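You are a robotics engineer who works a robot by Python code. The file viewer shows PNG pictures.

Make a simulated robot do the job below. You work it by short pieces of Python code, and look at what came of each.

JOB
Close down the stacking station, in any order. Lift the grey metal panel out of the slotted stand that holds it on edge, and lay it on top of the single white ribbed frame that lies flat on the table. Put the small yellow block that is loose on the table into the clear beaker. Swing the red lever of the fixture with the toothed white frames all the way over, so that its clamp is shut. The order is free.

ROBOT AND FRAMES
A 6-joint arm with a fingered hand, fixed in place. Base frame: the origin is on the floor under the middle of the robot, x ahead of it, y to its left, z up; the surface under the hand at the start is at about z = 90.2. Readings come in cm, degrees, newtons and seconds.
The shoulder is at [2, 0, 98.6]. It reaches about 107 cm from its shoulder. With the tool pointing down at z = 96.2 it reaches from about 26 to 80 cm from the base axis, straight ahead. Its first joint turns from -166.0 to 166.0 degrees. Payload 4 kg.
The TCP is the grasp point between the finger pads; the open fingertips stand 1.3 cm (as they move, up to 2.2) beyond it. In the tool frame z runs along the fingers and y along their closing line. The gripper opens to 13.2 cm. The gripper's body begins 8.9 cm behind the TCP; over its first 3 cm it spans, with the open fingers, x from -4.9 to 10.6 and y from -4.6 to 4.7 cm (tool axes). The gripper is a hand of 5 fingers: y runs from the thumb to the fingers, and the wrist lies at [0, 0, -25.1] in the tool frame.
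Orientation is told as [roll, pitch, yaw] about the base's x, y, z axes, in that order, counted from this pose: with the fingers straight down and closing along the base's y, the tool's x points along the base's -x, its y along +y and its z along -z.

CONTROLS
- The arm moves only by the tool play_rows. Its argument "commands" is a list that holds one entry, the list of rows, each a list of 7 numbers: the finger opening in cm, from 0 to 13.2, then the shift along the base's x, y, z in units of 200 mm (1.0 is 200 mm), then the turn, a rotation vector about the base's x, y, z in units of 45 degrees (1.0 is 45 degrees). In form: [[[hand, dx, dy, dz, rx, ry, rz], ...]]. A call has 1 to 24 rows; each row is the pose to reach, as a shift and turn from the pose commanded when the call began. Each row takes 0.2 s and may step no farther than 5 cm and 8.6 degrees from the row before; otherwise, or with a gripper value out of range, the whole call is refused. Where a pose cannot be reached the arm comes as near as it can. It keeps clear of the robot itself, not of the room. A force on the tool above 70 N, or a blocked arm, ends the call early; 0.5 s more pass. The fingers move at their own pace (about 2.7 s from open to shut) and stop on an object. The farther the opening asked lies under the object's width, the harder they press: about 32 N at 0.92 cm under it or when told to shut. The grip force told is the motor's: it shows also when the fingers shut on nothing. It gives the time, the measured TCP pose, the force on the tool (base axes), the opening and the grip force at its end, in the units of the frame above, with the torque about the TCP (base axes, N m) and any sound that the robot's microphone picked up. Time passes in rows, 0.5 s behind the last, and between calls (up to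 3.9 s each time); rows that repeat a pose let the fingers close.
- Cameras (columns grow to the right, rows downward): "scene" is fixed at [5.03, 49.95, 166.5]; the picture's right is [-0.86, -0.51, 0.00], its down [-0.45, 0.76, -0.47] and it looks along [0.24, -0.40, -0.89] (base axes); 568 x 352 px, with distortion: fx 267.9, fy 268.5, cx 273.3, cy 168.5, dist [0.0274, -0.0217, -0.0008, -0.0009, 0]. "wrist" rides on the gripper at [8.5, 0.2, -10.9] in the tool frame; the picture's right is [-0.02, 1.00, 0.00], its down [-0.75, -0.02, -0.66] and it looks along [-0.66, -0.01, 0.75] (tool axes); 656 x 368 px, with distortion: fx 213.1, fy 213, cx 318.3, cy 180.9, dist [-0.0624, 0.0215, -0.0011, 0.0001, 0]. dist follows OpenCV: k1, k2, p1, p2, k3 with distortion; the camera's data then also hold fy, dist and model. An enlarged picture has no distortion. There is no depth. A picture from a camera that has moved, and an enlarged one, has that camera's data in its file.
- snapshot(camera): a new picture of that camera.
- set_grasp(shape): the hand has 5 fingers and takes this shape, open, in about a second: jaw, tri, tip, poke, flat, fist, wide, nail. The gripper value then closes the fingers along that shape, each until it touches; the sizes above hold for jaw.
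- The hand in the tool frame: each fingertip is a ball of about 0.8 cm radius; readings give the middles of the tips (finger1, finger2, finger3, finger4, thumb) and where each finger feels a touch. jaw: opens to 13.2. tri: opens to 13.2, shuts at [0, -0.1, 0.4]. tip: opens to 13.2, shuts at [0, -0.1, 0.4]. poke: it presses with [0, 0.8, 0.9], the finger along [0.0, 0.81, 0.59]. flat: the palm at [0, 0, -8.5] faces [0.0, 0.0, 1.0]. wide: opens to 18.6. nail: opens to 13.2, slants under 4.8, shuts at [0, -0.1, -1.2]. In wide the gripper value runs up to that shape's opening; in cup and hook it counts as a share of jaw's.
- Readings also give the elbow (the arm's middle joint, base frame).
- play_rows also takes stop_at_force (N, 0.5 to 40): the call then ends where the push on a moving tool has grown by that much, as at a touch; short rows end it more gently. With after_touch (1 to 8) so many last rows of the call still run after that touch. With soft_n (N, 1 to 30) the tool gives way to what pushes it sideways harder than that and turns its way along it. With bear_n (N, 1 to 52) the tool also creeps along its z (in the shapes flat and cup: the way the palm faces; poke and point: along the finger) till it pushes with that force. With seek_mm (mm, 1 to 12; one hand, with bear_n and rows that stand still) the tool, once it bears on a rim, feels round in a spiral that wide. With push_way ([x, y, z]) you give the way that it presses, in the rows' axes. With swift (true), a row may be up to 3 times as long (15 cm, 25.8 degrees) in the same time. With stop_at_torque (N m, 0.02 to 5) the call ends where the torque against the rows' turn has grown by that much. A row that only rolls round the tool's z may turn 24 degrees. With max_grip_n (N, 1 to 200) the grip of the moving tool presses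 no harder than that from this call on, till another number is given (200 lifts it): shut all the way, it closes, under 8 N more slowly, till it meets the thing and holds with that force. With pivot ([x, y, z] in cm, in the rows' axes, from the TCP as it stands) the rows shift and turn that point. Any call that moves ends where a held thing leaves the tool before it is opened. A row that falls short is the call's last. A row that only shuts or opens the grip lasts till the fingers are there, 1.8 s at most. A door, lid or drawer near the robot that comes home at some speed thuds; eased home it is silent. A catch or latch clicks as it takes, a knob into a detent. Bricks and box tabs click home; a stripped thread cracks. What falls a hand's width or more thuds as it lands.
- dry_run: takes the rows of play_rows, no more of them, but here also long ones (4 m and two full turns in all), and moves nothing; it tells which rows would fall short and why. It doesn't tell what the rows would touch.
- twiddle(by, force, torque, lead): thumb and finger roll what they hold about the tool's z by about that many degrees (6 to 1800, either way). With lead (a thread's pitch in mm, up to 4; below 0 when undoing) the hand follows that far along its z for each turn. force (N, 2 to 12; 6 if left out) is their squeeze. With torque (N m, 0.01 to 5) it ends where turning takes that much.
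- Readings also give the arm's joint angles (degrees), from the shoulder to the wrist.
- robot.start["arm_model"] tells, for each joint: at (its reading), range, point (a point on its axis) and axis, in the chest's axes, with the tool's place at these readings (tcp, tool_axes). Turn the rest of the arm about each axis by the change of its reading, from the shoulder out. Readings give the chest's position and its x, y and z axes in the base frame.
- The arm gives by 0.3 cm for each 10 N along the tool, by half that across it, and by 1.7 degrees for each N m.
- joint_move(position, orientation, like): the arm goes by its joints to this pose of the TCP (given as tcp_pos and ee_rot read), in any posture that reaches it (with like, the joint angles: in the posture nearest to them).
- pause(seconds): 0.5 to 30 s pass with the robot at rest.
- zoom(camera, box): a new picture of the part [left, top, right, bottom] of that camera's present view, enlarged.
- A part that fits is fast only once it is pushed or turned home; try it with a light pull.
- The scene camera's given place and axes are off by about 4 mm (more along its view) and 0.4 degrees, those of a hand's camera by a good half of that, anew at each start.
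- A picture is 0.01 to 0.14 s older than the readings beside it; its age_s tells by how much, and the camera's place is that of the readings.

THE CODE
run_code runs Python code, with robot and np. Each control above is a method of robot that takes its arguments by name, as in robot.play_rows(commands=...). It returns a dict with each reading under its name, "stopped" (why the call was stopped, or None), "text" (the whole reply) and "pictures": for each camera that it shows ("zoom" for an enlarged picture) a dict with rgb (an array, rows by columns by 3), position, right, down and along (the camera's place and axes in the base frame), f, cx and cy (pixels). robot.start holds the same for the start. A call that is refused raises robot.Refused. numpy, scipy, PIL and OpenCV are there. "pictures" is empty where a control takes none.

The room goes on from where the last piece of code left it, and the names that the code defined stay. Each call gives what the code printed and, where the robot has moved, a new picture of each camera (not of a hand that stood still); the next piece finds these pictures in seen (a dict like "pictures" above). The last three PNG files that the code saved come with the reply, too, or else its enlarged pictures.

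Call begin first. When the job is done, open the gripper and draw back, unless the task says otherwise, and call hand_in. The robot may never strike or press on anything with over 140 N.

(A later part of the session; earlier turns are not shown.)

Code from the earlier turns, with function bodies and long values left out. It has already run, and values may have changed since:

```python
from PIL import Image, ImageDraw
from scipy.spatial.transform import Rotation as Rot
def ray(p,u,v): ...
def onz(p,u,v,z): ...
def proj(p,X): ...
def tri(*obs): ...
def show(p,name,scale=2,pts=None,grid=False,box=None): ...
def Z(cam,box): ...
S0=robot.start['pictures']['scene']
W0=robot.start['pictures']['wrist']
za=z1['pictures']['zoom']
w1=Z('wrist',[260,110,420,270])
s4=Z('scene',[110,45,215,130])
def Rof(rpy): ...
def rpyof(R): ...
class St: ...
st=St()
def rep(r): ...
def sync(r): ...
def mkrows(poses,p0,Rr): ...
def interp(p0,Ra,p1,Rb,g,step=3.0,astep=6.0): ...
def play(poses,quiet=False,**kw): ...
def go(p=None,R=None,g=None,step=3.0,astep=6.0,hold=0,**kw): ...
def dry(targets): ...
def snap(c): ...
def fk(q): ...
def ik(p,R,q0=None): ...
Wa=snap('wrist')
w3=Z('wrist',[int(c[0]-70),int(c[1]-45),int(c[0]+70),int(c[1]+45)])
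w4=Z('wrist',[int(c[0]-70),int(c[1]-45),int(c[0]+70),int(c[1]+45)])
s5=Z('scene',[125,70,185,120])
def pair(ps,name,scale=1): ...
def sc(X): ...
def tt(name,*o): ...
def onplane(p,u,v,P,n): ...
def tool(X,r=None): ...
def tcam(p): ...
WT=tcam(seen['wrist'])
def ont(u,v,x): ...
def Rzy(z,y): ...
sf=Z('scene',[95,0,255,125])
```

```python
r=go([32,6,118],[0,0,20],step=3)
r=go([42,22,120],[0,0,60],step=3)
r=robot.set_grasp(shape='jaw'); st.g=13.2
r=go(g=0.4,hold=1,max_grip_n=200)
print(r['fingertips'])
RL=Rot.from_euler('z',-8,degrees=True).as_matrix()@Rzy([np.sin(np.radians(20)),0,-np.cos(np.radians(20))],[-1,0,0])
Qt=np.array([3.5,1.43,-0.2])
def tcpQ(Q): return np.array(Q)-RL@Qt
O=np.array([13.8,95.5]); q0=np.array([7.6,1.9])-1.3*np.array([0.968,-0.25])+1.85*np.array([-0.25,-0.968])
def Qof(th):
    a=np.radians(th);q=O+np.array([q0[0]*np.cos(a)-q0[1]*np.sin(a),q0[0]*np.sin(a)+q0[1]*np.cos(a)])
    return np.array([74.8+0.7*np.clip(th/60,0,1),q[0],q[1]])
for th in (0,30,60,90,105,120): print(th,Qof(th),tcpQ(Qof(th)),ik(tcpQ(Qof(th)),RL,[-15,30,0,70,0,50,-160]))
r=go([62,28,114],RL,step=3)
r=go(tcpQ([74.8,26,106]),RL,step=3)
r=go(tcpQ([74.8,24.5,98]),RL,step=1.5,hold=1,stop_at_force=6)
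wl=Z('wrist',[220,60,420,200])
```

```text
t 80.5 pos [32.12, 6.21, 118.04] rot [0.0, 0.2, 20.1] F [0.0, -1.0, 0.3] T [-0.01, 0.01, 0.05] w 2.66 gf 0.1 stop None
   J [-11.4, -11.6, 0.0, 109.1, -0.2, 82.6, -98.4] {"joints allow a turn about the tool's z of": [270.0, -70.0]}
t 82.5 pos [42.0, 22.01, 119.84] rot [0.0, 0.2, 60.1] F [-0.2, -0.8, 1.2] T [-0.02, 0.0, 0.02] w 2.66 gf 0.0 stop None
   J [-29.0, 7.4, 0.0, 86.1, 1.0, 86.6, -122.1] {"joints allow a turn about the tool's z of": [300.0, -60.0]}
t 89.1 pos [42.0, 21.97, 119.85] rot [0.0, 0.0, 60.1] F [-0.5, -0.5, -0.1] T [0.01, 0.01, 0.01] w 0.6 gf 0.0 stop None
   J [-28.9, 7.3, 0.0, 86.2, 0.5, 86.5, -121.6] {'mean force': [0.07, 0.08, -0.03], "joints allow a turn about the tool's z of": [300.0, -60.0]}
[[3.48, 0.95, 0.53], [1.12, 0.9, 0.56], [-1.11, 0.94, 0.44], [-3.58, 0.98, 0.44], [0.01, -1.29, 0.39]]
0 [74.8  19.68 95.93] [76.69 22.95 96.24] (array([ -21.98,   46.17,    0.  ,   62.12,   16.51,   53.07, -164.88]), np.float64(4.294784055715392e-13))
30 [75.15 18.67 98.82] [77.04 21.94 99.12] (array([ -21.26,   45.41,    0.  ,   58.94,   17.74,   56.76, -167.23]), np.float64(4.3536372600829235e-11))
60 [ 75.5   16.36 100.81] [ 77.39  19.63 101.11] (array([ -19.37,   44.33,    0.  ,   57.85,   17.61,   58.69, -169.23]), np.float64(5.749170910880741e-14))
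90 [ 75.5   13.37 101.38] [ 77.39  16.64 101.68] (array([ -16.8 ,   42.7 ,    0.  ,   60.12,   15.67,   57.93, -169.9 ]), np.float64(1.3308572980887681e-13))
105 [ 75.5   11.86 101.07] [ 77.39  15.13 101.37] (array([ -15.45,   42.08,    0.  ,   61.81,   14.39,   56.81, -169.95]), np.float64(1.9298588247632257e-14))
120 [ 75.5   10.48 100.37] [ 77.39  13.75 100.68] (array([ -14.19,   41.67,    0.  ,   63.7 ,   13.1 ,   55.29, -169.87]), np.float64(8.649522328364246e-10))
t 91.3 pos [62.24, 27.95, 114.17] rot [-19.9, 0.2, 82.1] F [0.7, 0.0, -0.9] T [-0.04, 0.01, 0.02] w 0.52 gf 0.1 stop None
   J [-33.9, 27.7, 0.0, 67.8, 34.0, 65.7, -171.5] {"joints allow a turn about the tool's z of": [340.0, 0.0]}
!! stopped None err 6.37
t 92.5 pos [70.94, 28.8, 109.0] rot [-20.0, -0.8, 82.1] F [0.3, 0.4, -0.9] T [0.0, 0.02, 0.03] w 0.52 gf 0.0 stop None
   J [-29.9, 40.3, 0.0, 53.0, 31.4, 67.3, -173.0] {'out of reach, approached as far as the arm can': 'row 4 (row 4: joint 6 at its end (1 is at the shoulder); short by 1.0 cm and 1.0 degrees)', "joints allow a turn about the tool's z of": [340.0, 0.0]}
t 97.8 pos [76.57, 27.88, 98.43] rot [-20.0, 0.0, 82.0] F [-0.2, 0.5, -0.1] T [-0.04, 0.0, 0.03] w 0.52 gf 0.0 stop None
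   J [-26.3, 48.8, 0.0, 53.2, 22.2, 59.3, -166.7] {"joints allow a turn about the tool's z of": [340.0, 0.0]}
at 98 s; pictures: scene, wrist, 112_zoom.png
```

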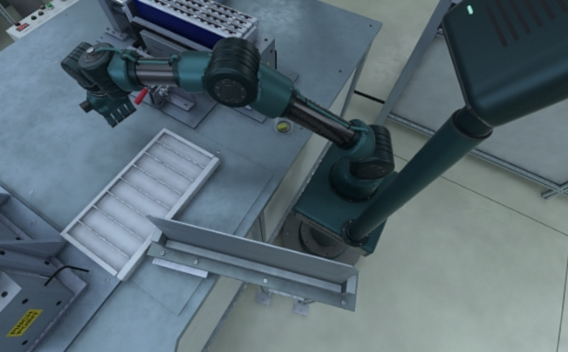

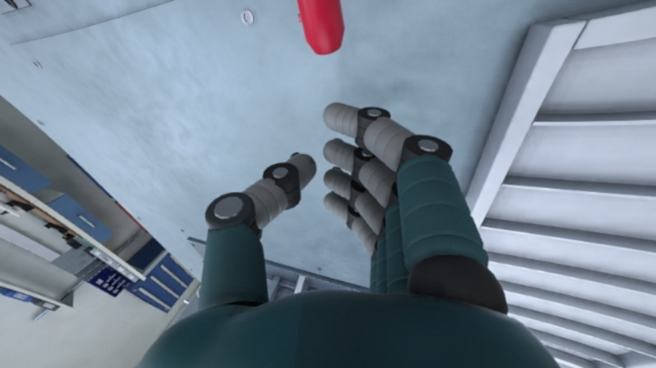

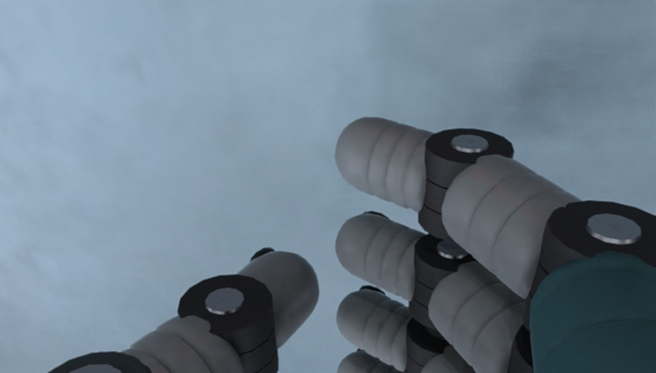

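```python
Wl0=seen['wrist']
print(proj(Wl0,[[75.53,21.37,97.37],[75.5,19,98]]), onz(Wl0,324,49,97.4))
r=go(tcpQ([74.8,24.0,94.3]),RL,step=1.0,stop_at_force=5)
r=go(tcpQ([74.8,19.8,94.3]),RL,step=0.8,hold=1,stop_at_force=5)
Wl1=snap('wrist')
show(Wl1,'a.png',2,pts=[[75.53,21.37,97.37],[75.54,15.58,98.91],[74,13.8,95.5]])
```

```text
[[326.68  49.72]
 [314.99 -13.12]] [75.65 21.32 97.4 ]
t 99.8 pos [76.51, 27.41, 94.66] rot [-20.0, 0.0, 82.0] F [0.4, 0.9, -0.2] T [0.01, -0.01, -0.01] w 0.52 gf 0.1 stop None
   J [-25.5, 49.1, 0.0, 58.7, 18.7, 53.8, -163.4] {"joints allow a turn about the tool's z of": [330.0, -10.0]}
t 102.0 pos [76.45, 23.03, 94.77] rot [-20.0, 0.0, 82.0] F [0.8, -0.5, -0.2] T [0.03, -0.03, 0.01] w 0.52 gf 0.0 stop None
   J [-22.0, 46.3, 0.0, 64.4, 15.7, 50.7, -163.8] {"joints allow a turn about the tool's z of": [330.0, 0.0]}
at 102 s; pictures: scene, wrist, a.png
```

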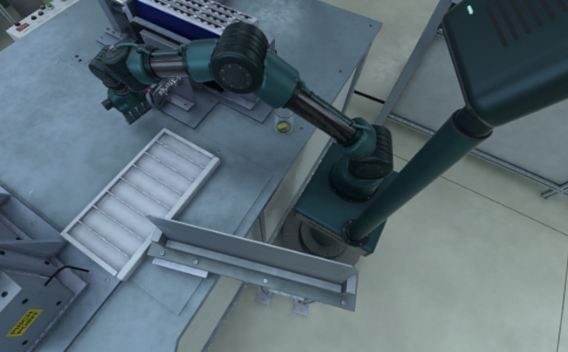

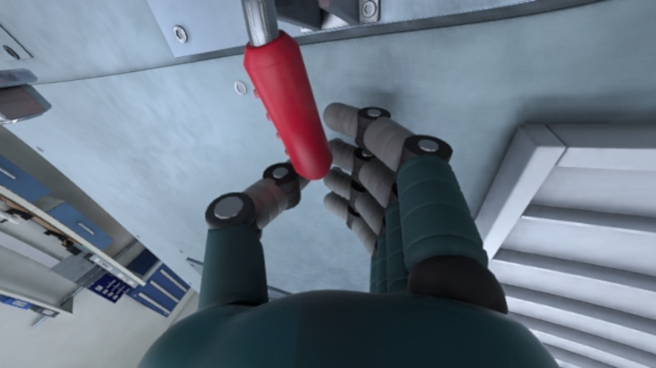

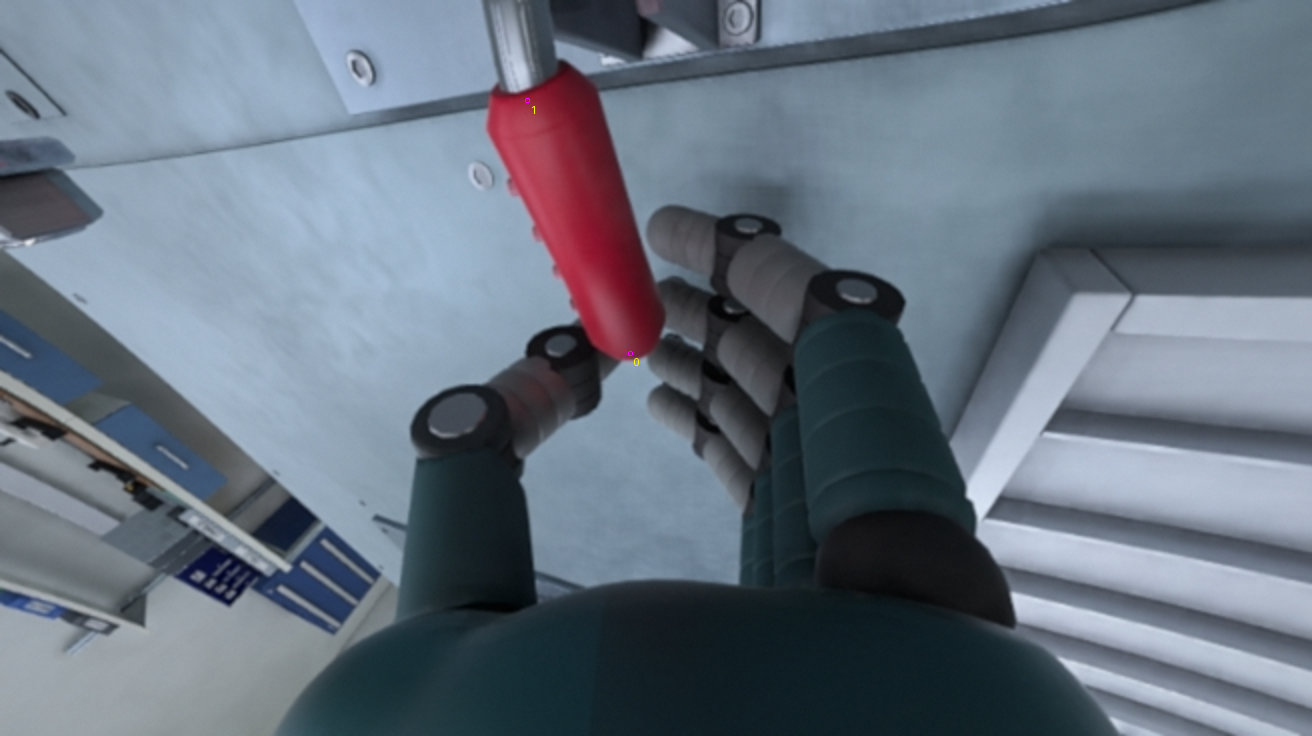

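```python
def Qof(th):
    a=np.radians(th);q=O+np.array([q0[0]*np.cos(a)-q0[1]*np.sin(a),q0[0]*np.sin(a)+q0[1]*np.cos(a)])
    return np.array([75.2+0.4*np.clip(th/60,0,1),q[0],q[1]])
ps=[(tcpQ([75.2,19.8,94.6]),RL,0.4),(tcpQ([75.2,19.8,95.2]),RL,0.4)]+[(tcpQ(Qof(t)),RL,0.4) for t in (0,4,8,12,16,20,25,25)]
r=play(ps,stop_at_force=12)
print(r['fingertips'])
```

```text
t 104.7 pos [77.05, 22.34, 98.75] rot [-20.1, -0.1, 81.8] F [-4.6, -0.5, -3.0] T [0.1, -0.06, -0.13] w 0.51 gf 0.0 stop None
   J [-21.5, 45.7, 0.0, 58.9, 17.6, 56.5, -166.6] {'touch': [[3.49, 1.4, -0.45], None, None, None, None], "joints allow a turn about the tool's z of": [340.0, 0.0]}
[[3.53, 1.13, 0.62], [1.21, 0.96, 0.55], [-1.19, 1.01, 0.55], [-3.58, 0.98, 0.44], [-0.04, -1.19, 0.24]]
at 105 s; pictures: scene, wrist
```

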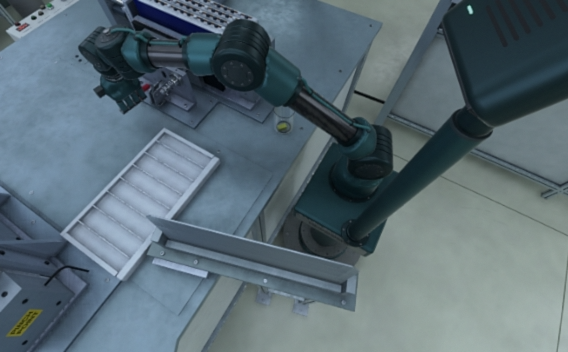

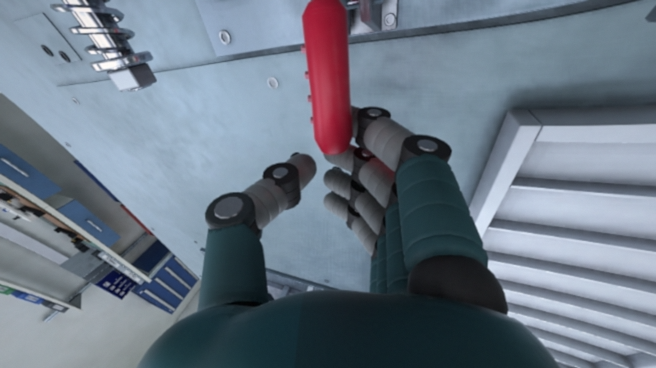

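```python
ps=[(tcpQ(Qof(t)),RL,0.4) for t in (30,35,40,45,50,55,60,60)]
r=play(ps,stop_at_force=12)
print(r['fingertips'])
sl=Z('scene',[110,55,200,125])
```

```text
!! stopped stopped in row 7: the force on the tool changed by as much as was asked; the commanded pose now lies on the row's line, as far along as the tool got err 0.96
t 107.2 pos [77.3, 20.45, 100.65] rot [-20.2, -0.5, 82.0] F [-0.8, 2.8, -3.4] T [0.11, -0.04, -0.07] w 0.45 gf 0.0 stop stopped in row 7: the force on the tool changed by as much as was asked; the commanded pose now lies on the row's line, as far along as the tool got
   J [-19.8, 44.5, 0.0, 58.4, 16.8, 57.8, -167.8] {'touch': [[3.84, 1.4, -0.58], None, None, None, None], "joints allow a turn about the tool's z of": [340.0, 0.0], 'stopped in row 7': "the force on the tool changed by as much as was asked; the commanded pose now lies on the row's line, as far along as the tool got"}
[[3.46, 0.94, 0.46], [1.21, 0.96, 0.55], [-1.19, 1.01, 0.55], [-3.58, 0.98, 0.44], [-0.04, -1.19, 0.24]]
at 107 s; pictures: scene, wrist, 121_zoom.png
```

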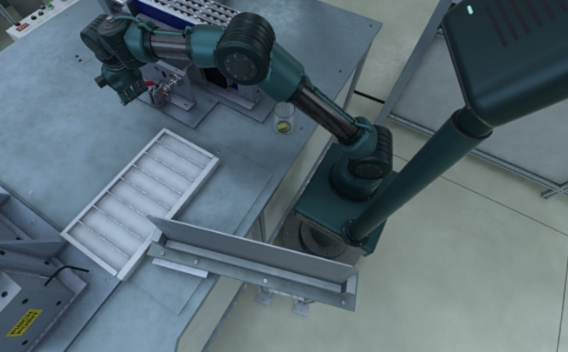

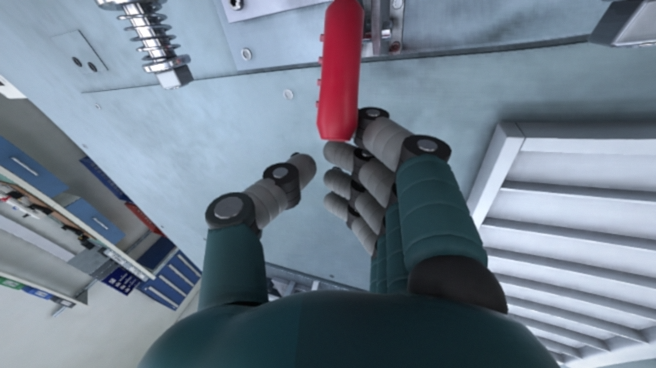

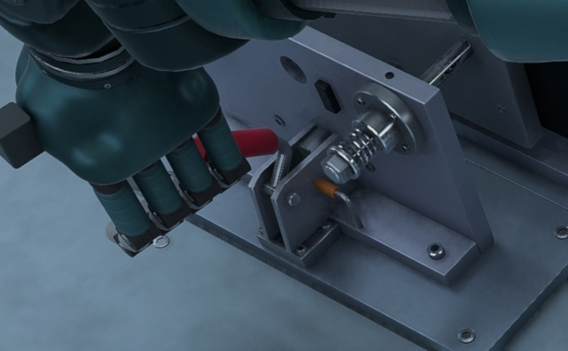

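```python
def thnow(r):
    Q=np.array(r['tcp_pos'])+Rof(r['ee_rot'])@Qt
    return np.degrees(np.arctan2(Q[2]-O[1],Q[1]-O[0])-np.arctan2(q0[1],q0[0])),np.hypot(Q[1]-O[0],Q[2]-O[1])
print(thnow(st.r))
for t in (55,58,61,64):
    r=play([(tcpQ(Qof(t)),RL,0.4)]*3,stop_at_force=12,quiet=True)
    print(t,thnow(r),r['contact_force'],r.get('mean force'),r.get('touch'),r.get('heard'),r['stopped'])
    if r['stopped'] or np.linalg.norm(r['contact_force'])>20: break
sl2=Z('scene',[135,65,195,110])
```

```text
(np.float64(50.673558519294836), np.float64(5.883447493903583))
!! stopped stopped in row 3: the force on the tool changed by as much as was asked; the commanded pose now lies on the row's line, as far along as the tool got err 0.45
55 (np.float64(50.46978852825317), np.float64(5.757717570387369)) [2.2, 4.4, -7.0] [0.98, 8.2, -7.71] [[3.78, 1.47, -0.67], None, None, None, None] None stopped in row 3: the force on the tool changed by as much as was asked; the commanded pose now lies on the row's line, as far along as the tool got
at 108 s; pictures: scene, wrist, 124_zoom.png
```

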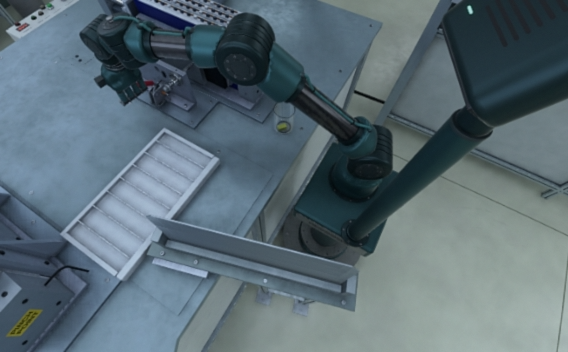

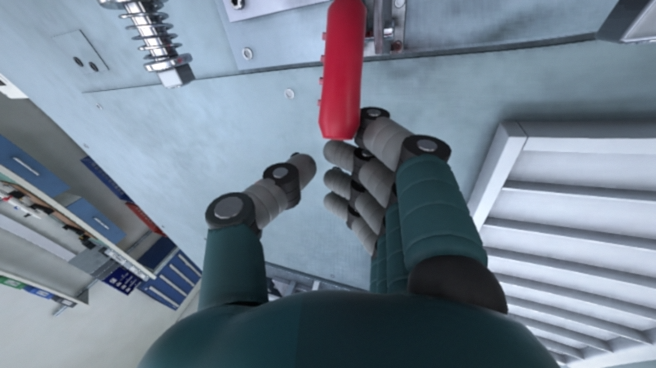

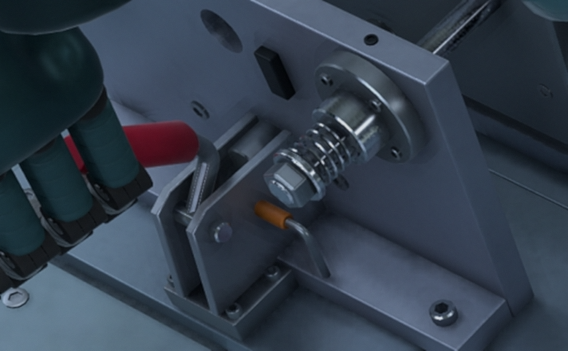

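```python
X0=tri((w3,404,112),(w4,165,216),(s5,320,165))[0]
print('before',onplane(s5,320,165,X0,np.array([1.,0,0])),'now',onplane(sl2,283,188,X0,np.array([1.,0,0])))
print('lever base now',onplane(sl2,196,143,np.array([75.5,0,0]),np.array([1.,0,0])),'before',onplane(s4,215,184,np.array([75.5,0,0]),np.array([1.,0,0])))
Wl2=seen['wrist']
print('tip now',onplane(Wl2,339,136,np.array([75.55,0,0]),np.array([1.,0,0])))
a1=Z('wrist',[290,0,450,90])
a2=Z('scene',[170,30,270,120])
a3=Z('wrist',[60,0,260,110])
```

```text
before [ 67.09  15.98 101.61] now [ 67.09  13.78 101.59]
lever base now [75.5  11.77 98.09] before [75.5  15.43 98.36]
tip now [ 75.55  17.48 101.67]
at 108 s; pictures: 126_zoom.png, 127_zoom.png, 128_zoom.png
```

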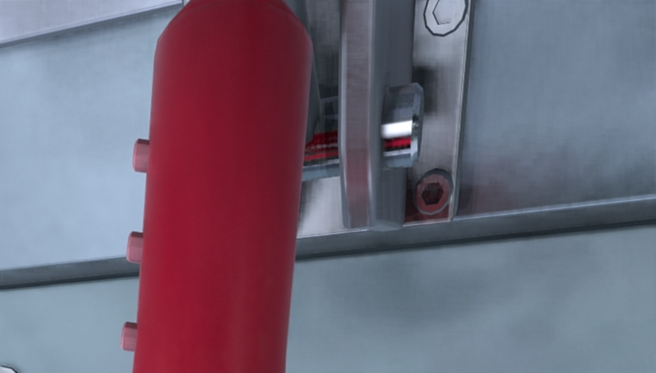

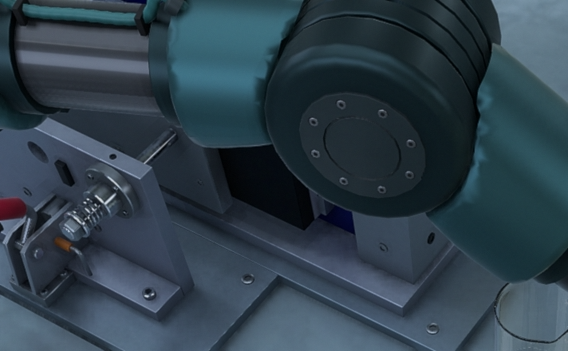

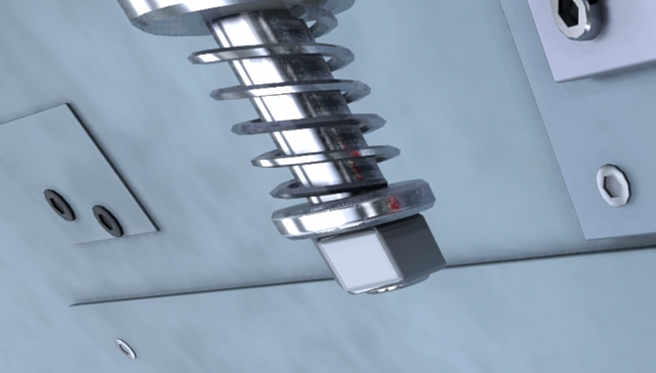

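```python
print('plus label',tri((Wa,86,38),(za,353,161)))
r=play([(tcpQ(Qof(t)),RL,0.4) for t in (48,45,42,42)])
sl3=Z('scene',[135,65,195,110])
print(onplane(sl3,283,188,X0,np.array([1.,0,0])))
```

```text
plus label (array([ 53.71,  -5.75, 101.73]), array([0., 0.]))
t 109.5 pos [77.19, 21.22, 100.28] rot [-19.8, 0.4, 81.8] F [0.7, -0.4, -0.4] T [-0.02, 0.01, -0.01] w 0.51 gf 0.0 stop None
   J [-20.9, 45.3, 0.0, 57.3, 19.3, 58.6, -169.2] {"joints allow a turn about the tool's z of": [340.0, 0.0]}
[ 67.09  13.78 101.59]
at 109 s; pictures: scene, wrist, 130_zoom.png
```

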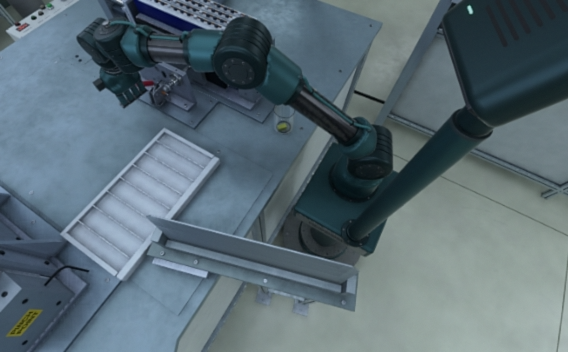

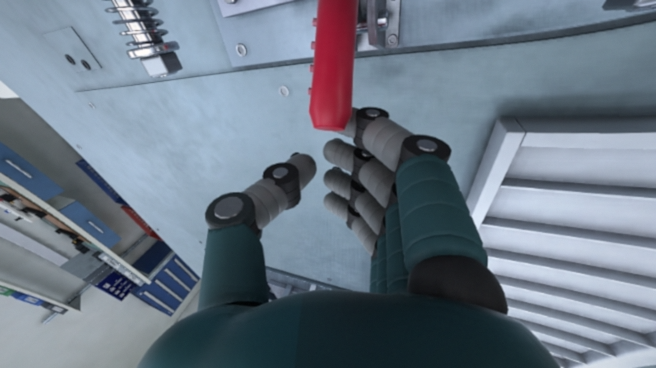

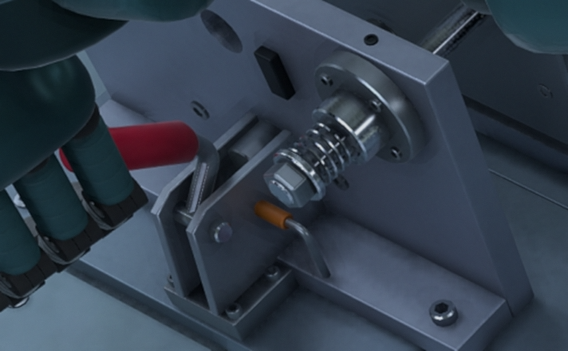

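```python
r=go(st.p+[0,4,-0.5],step=1.5,quiet=True)
r=go([70,27,108],Rof([0,0,50]),step=2.5,quiet=True)
r=go([64,22,116],[0,0,0],g=13.2,step=2.5,quiet=True)
r=go([60,17,115],[0,0,0],hold=6)
Wm=snap('wrist')
m1=Z('wrist',[227,124,367,214])
r=go([56,8,123],[0,0,0],quiet=True)
r=go([52,-5.3,123],[0,0,0],hold=1)
Wm2=snap('wrist')
m2=Z('wrist',[230,90,410,290])
m3=Z('scene',[135,65,195,110])
```

```text
!! stopped None err 7.61
!! stopped None err 16.37
!! stopped None err 12.45
t 114.3 pos [68.51, 22.21, 107.55] rot [-7.9, -3.6, 41.6] F [-0.7, -0.4, 0.0] T [-0.01, 0.01, -0.02] w 13.15 gf 0.1 stop None
   J [-26.5, 44.9, 0.0, 44.2, 54.9, 81.9, -159.8] {'out of reach, approached as far as the arm can': "row 5 (row 5: the arm can't take that pose from this posture; short by 0.8 cm and 3.0 degrees)", "joints allow a turn about the tool's z of": [330.0, -30.0]}
!! stopped None err 17.17
!! stopped None err 12.66
t 117.2 pos [57.26, 5.13, 118.11] rot [-1.8, -2.1, 12.7] F [0.6, 0.1, 0.1] T [-0.01, -0.02, -0.04] w 13.15 gf 0.1 stop None
   J [-12.8, 23.1, 0.0, 66.3, 51.2, 87.8, -141.1] {'out of reach, approached as far as the arm can': "row 6 (row 6: the arm can't take that pose from this posture; short by 1.0 cm and 1.0 degrees)", "joints allow a turn about the tool's z of": [320.0, -60.0]}
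at 117 s; pictures: scene, wrist, 137_zoom.png, 141_zoom.png, 142_zoom.png
```

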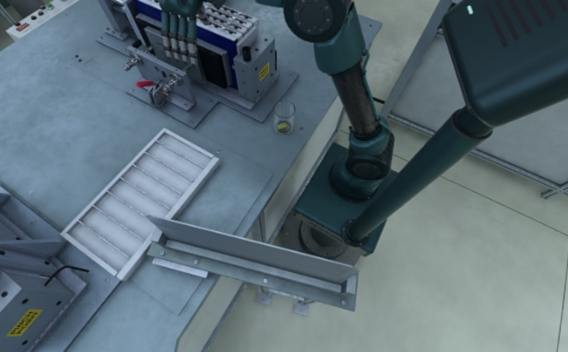

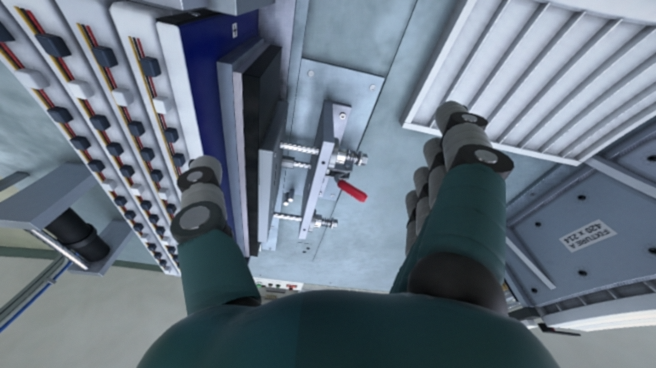

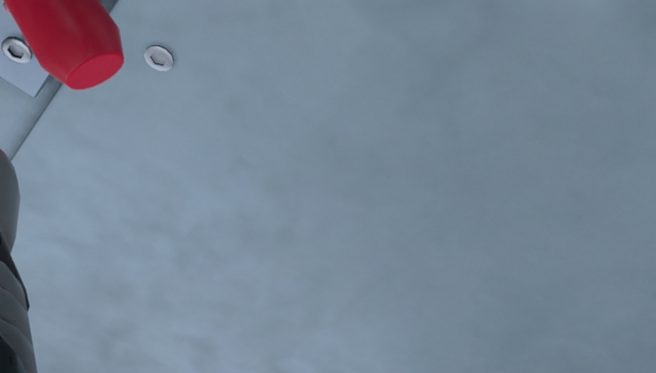

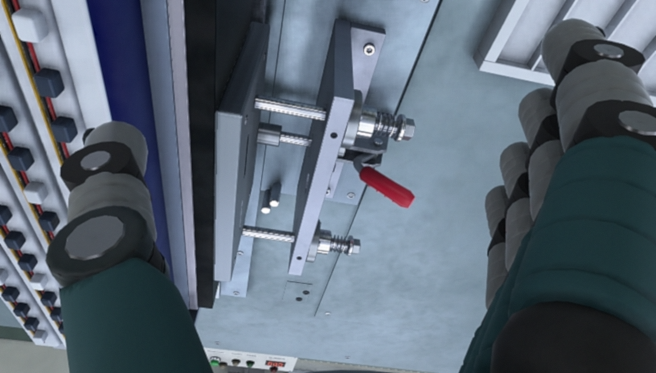

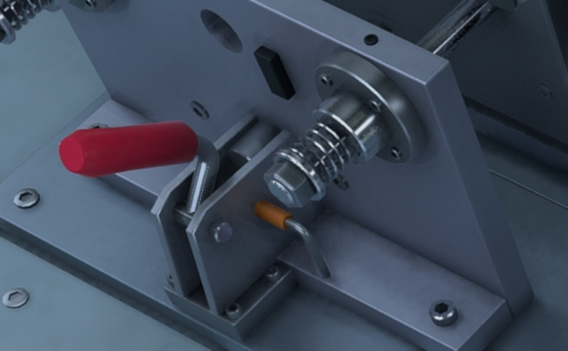

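```python
class Short(Exception): pass
def play(poses,quiet=False,ok_stop=False,**kw):
    r=None
    while poses:
        ch,poses=poses[:24],poses[24:]
        r=robot.play_rows(commands=[mkrows(ch,st.p,st.R)],**kw)
        st.r=r; st.g=ch[-1][2]
        err=np.linalg.norm(np.array(r['tcp_pos'])-ch[-1][0])
        short=any('out of reach' in k for k in r)
        if r['stopped'] or short or err>1.5:
            sync(r); rep(r)
            if ok_stop and not short: return r
            raise Short(f"stopped={r['stopped']} short={short} err={err:.2f}")
        if 'soft_n' in kw or 'bear_n' in kw: sync(r)
        else: st.p=np.array(ch[-1][0],float); st.R=ch[-1][1]
    if not quiet: rep(r)
    return r
def jm(p,rpy,like=None):
    kw={} if like is None else {'like':[float(x) for x in like]}
    r=robot.joint_move(position=[float(x) for x in p],orientation=[float(x) for x in rpy],**kw); sync(r); rep(r); return r
sync(st.r)
m4=Z('wrist',[170,0,330,110])
print(tri((m3,72,155),(m2,409,200)), tri((m3,194,143),(m2,363,172)))
dry([(st.p+[0,0,2],st.R),(st.p+[0,0,4],st.R),(st.p+[0,0,6],st.R)])
print(ik([50,5,126],[0,-10,0],[0,10,0,80,0,80,-90]))
```

```text
(array([ 75.59,  17.01, 101.88]), array([0.04, 0.04])) (array([75.14, 12.21, 98.95]), array([0.32, 0.32]))
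would fall short: row 1, 2, 3 (row 1: the arm can't take that pose from this posture; short by 1.7 cm and 0.0 degrees; another posture of the arm reaches the last pose)
fingertips at the last pose, as now bent (base frame): [[52.2, 11.6, 123.1], [54.4, 12.1, 123.3], [56.8, 12.6, 123.3], [59.0, 13.1, 123.4], [58.9, -2.3, 124.0]]
(array([ -11.47,    7.06,    0.  ,   77.06,   26.76,   85.61, -105.4 ]), np.float64(8.240393614243822e-14))
at 117 s; pictures: scene, wrist, 144_zoom.png
```

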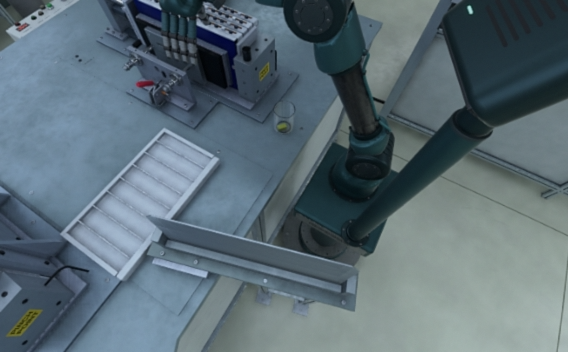

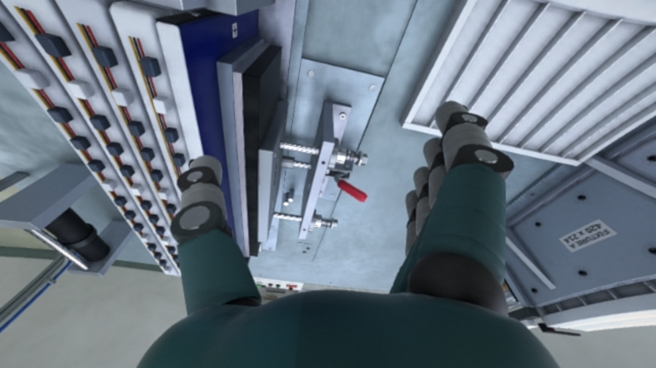

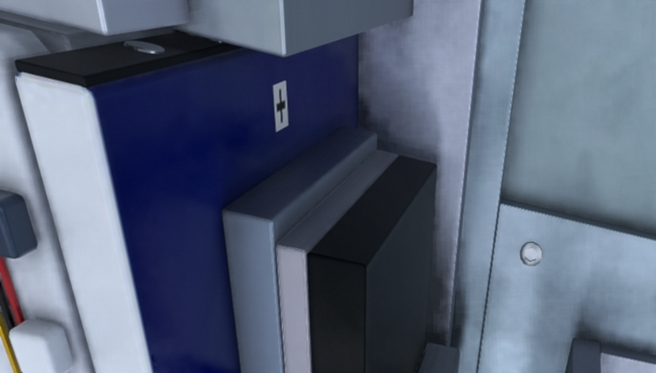

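```python
def jpath(q1,n=8):
    qa=np.array(st.r['joint angles'])
    for t in np.linspace(0,1,n):
        P,Q,_=fk(qa+(q1-qa)*t);print(P,rpyof(Q))
q,e=ik([46,8,122],[0,-8,0],[-10,10,0,80,0,80,-80]);print(q,e);jpath(q,5)
jm([46,8,122],[0,-8,0],q)
dry([([46,0,122],[0,-8,0]),([46,-5.5,122],[0,-8,0])])
```

```text
[-13.44   2.04   0.    89.54  11.22  80.45 -87.77] 3.947927609166336e-15
[ 57.15   5.05 118.05] [-1.71 -1.98 12.71]
[ 54.86   5.29 119.58] [-2.47 -3.24  9.58]
[ 52.28   5.88 120.76] [-2.5  -4.86  6.45]
[ 49.34   6.8  121.57] [-1.68 -6.54  3.27]
[ 46.   8. 122.] [ 0. -8. -0.]
t 119.2 pos [45.94, 8.01, 121.98] rot [0.0, -8.1, -0.2] F [-0.3, -0.7, -0.6] T [-0.05, -0.01, -0.02] w 13.15 gf 0.0 stop None
   J [-13.5, 1.8, 0.0, 89.8, 11.5, 80.3, -87.7] {}
every row is in reach
fingertips at the last pose, as now bent (base frame): [[42.6, 1.9, 120.9], [44.9, 1.9, 121.4], [47.3, 1.9, 121.7], [49.6, 1.9, 122.0], [46.1, -13.1, 121.7]]
at 119 s; pictures: scene, wrist
```

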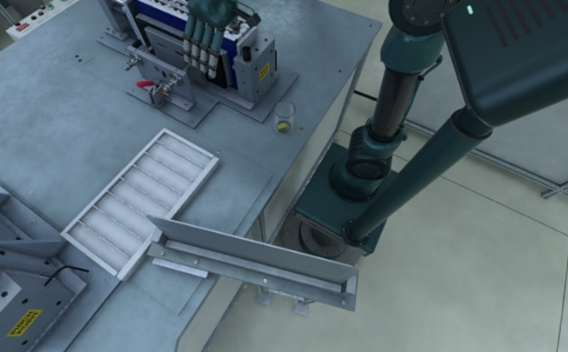

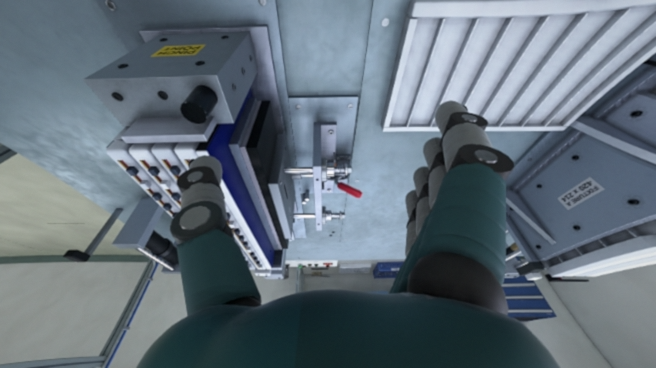

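```python
Wn=seen['wrist']
K=tri((Wn,194,109),(W0,164,73),(za,383,116));print('knob',K)
assert K[0][2]<117
r=go([46,4,124],[0,-8,0],step=2,quiet=True)
r=go([48,-4.5,124],[0,-8,0],step=2,hold=1)
Wn2=snap('wrist')
c=proj(Wn2,[[55.4,-5.3,108],[90,-5.3,108]]);print(c)
n1=Z('wrist',[int(c[0,0]-60),int(c[0,1]-35),int(c[0,0]+60),int(c[0,1]+35)])
n2=Z('wrist',[240,150,400,290])
```

```text
knob (array([ 47.4 ,  -5.16, 111.81]), array([0.15, 0.1 , 0.18]))
t 121.7 pos [47.9, -4.55, 123.87] rot [0.2, -8.1, 0.3] F [-0.2, -0.5, -0.2] T [0.01, 0.05, -0.01] w 13.15 gf 0.1 stop None
   J [9.1, 4.1, 0.0, 84.0, -14.2, 83.8, -85.2] {"joints allow a turn about the tool's z of": [260.0, -90.0]}
[[313.41 124.5 ]
 [317.63 236.38]]
at 122 s; pictures: scene, wrist, 153_zoom.png, 154_zoom.png
```

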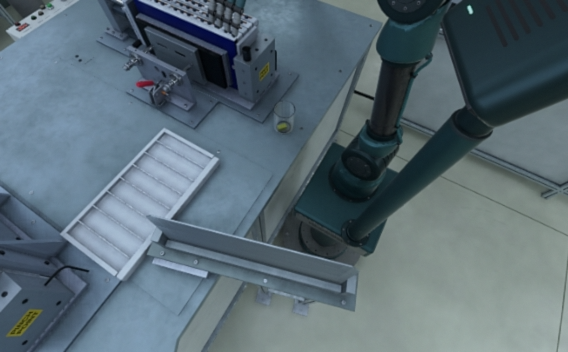

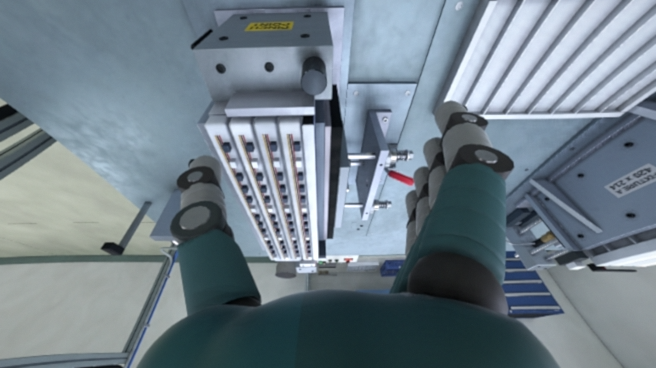

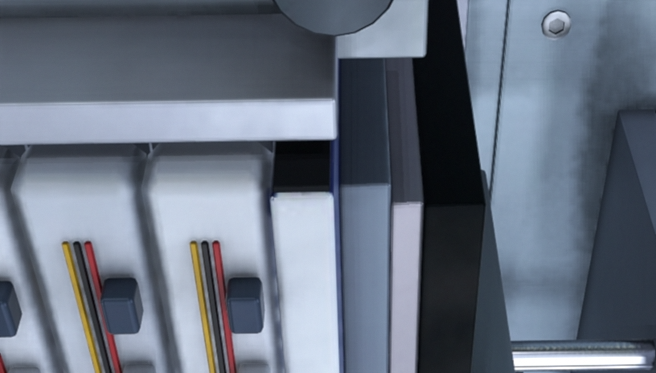

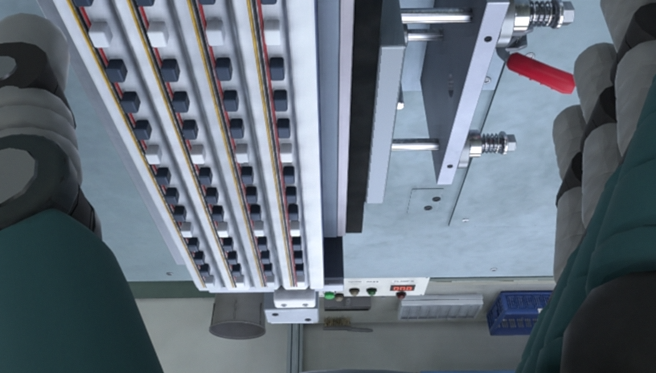

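```python
print(Wn2['position'])
print('plate back corner',tri((n1,341,184),(m4,223,209)))
print('blue top corner',tri((n1,333,193),(m4,93,87)))
r=go([52,-5.25,122],[0,-8,0],step=2,hold=1)
Wn3=snap('wrist');print(Wn3['position'])
c=proj(Wn3,[[57,-5.3,108],[90,-5.3,108]]);print(c)
n3=Z('wrist',[int(c[0,0]-50),int(c[0,1]-28),int(c[0,0]+50),int(c[0,1]+28)])
n4=Z('wrist',[275,220,385,282])
n5=Z('scene',[0,0,75,50])
```

```text
[ 37.99  -4.52 133.54]
plate back corner (array([ 55.21,  -5.03, 107.97]), array([0.02, 0.02]))
blue top corner (array([ 51.94,  -5.08, 113.11]), array([0.02, 0.02]))
t 122.6 pos [52.05, -5.28, 121.69] rot [0.2, -8.0, 0.3] F [-1.0, 0.6, -0.5] T [0.02, -0.01, 0.0] w 13.15 gf 0.1 stop None
   J [8.2, 9.1, 0.0, 81.3, -9.5, 81.6, -89.1] {"joints allow a turn about the tool's z of": [260.0, -80.0]}
[ 42.15  -5.23 131.28]
[[318.15 117.66]
 [320.29 237.33]]
at 123 s; pictures: scene, wrist, 158_zoom.png, 159_zoom.png, 160_zoom.png
```

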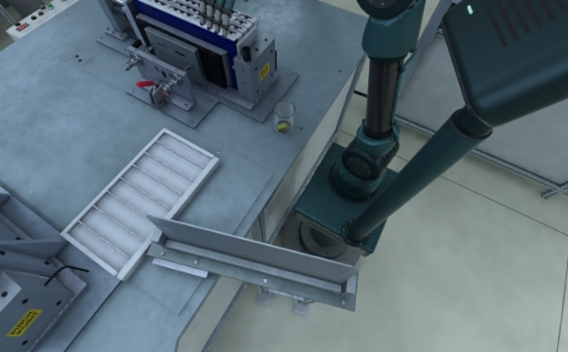

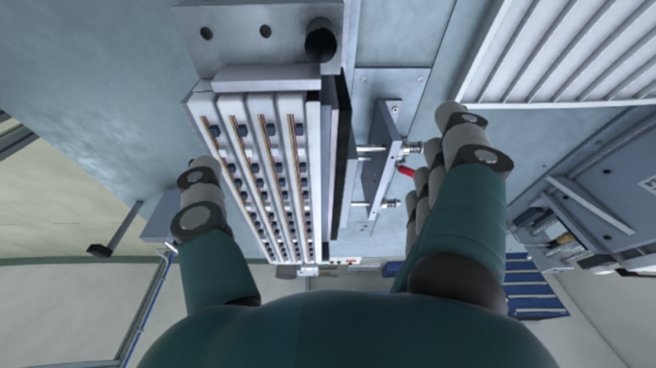

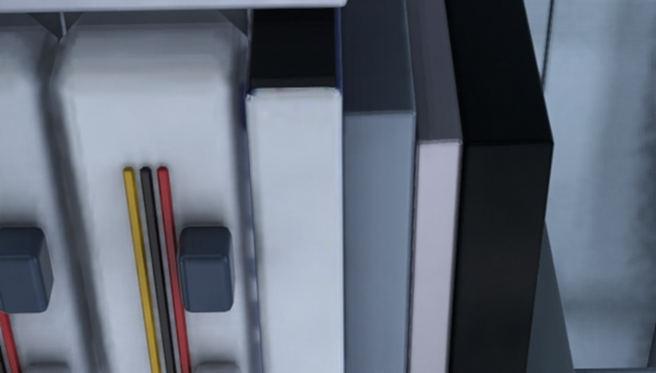

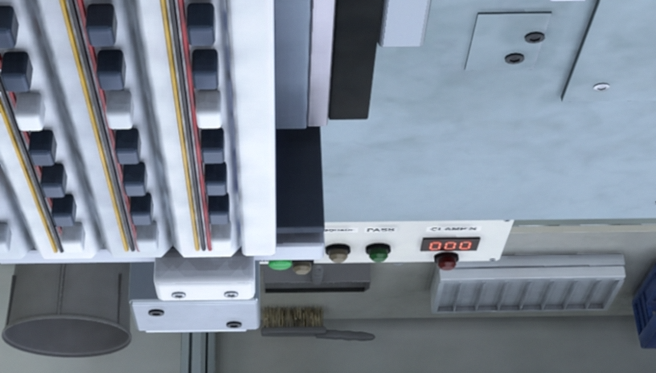

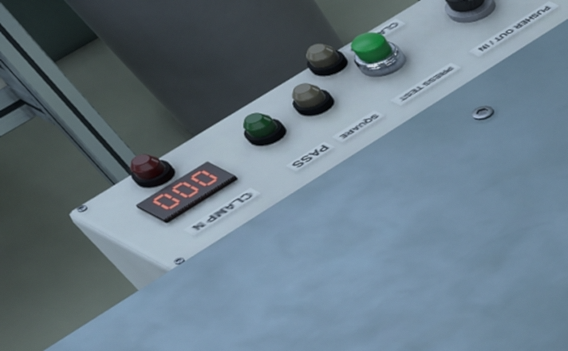

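```python
n6=Z('scene',[25,0,85,30])
Sn=snap('scene')
a=Image.fromarray(S0['rgb']).crop((0,0,90,45)).resize((720,360),Image.BICUBIC);b=Image.fromarray(Sn['rgb']).crop((0,0,90,45)).resize((720,360),Image.BICUBIC)
im=Image.new('RGB',(1440,360));im.paste(a,(0,0));im.paste(b,(720,0));im.save('a.png')
Image.fromarray(n6['rgb']).rotate(180).resize((1136,702)).save('b.png')
```

```text
at 123 s; pictures: a.png, b.png
```

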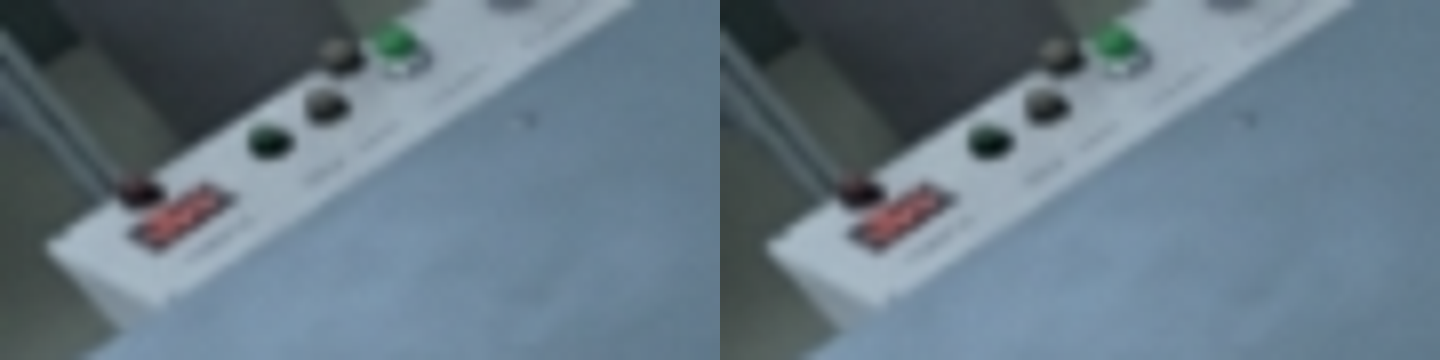

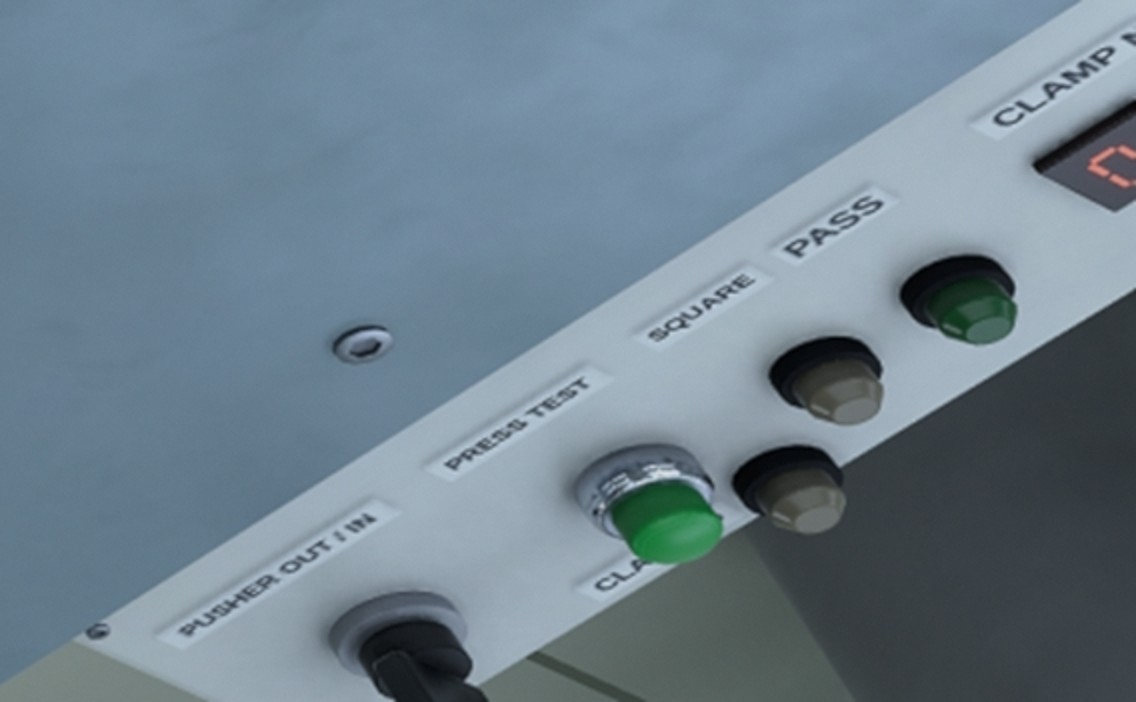

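```python
r=go([46,4,123],[0,-8,0],step=2.5,quiet=True)
r=go([46,18,120],[0,-8,0],g=0.4,step=2.5,hold=6,quiet=True)
Pw=np.array([70,25,106.]);q,e=ik(Pw,RL,[-25,40,0,60,20,55,-165]);print(q,e);jpath(q,6)
P1=tcpQ(Qof(35))+[0,3,0]
print(P1, ik(P1,RL,q))
```

```text
[ -26.56   35.71    0.     66.51   22.24   59.18 -166.44] 2.0912325986888723e-11
[ 45.88  18.04 120.04] [ 0.17 -8.07  0.3 ]
[ 51.1   19.77 118.05] [-3.14 -9.91 16.82]
[ 56.16  21.34 115.63] [ -7.52 -10.32  33.5 ]
[ 61.03  22.75 112.79] [-12.33  -8.85  50.11]
[ 65.66  23.97 109.57] [-16.74  -5.36  66.33]
[ 70.  25. 106.] [-20.  -0.  82.]
[77.32 24.64 99.53] (array([ -23.51,   47.68,    0.  ,   53.76,   20.72,   59.68, -168.15]), np.float64(2.5489938819076195e-14))
at 127 s; pictures: scene, wrist
```

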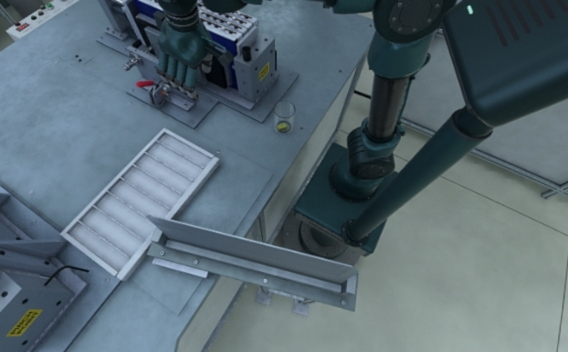

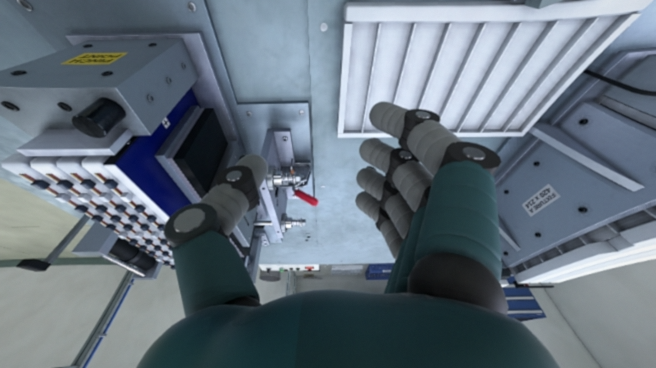

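```python
jm(Pw,rpyof(RL),q)
r=go(P1+[0,0,2],RL,step=2,quiet=True)
r=go(P1,RL,step=1,quiet=True)
r=go(tcpQ(Qof(35)),RL,step=1,stop_at_force=6)
r=play([(tcpQ(Qof(t)),RL,0.4) for t in (39,43,46,46)],stop_at_force=8)
ref=Z('scene',[135,65,195,110])
outs=[ref]
for t in (50,53,56,59,62):
    r=play([(tcpQ(Qof(t)),RL,0.4)]*4,stop_at_force=20,quiet=True,ok_stop=True)
    F=r.get('mean force',r['contact_force'])
    print(t,np.array(thnow(r)),F,round(np.linalg.norm(F),1),r.get('touch'),r.get('heard'),r['stopped'])
    if r['stopped'] or np.linalg.norm(F)>22: break
z=Z('scene',[135,65,195,110])
pair([ref,z],'a.png')
```

```text
t 132.1 pos [70.02, 25.02, 106.09] rot [-20.1, 0.0, 81.9] F [0.2, -0.6, -1.0] T [0.01, -0.02, -0.02] w 0.33 gf 0.1 stop None
   J [-26.6, 35.6, 0.0, 66.7, 22.2, 59.1, -166.4] {}
t 136.0 pos [77.29, 21.42, 99.39] rot [-19.9, 0.1, 82.1] F [-0.8, 0.8, 0.3] T [0.0, -0.02, 0.03] w 0.33 gf 0.1 stop None
   J [-20.9, 45.3, 0.0, 58.6, 17.7, 57.1, -167.6] {"joints allow a turn about the tool's z of": [340.0, 0.0]}
t 137.0 pos [77.3, 20.84, 100.28] rot [-19.9, 0.1, 82.1] F [-0.3, 0.2, 0.2] T [0.02, -0.03, 0.01] w 0.33 gf 0.1 stop None
   J [-20.3, 44.9, 0.0, 58.2, 17.8, 58.0, -168.4] {"joints allow a turn about the tool's z of": [340.0, 0.0]}
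50 [49.32  5.72] [-0.35, 0.37, -0.47] 0.7 [[3.78, 1.37, -0.68], None, None, None, None] None None
53 [52.36  5.74] [-0.08, 1.53, -1.21] 2.0 [[3.82, 1.54, -0.49], None, None, None, None] None None
56 [52.41  5.74] [1.58, 8.1, -6.96] 10.8 [[3.8, 1.43, -0.47], None, None, None, None] None None
59 [55.14  5.67] [1.06, 11.32, -8.16] 14.0 [[3.66, 1.55, -0.5], None, None, None, None] None None
62 [55.74  5.54] [0.96, 10.86, -10.97] 15.5 [[3.76, 1.44, -0.51], None, None, None, None] None None
at 143 s; pictures: scene, wrist, a.png
```

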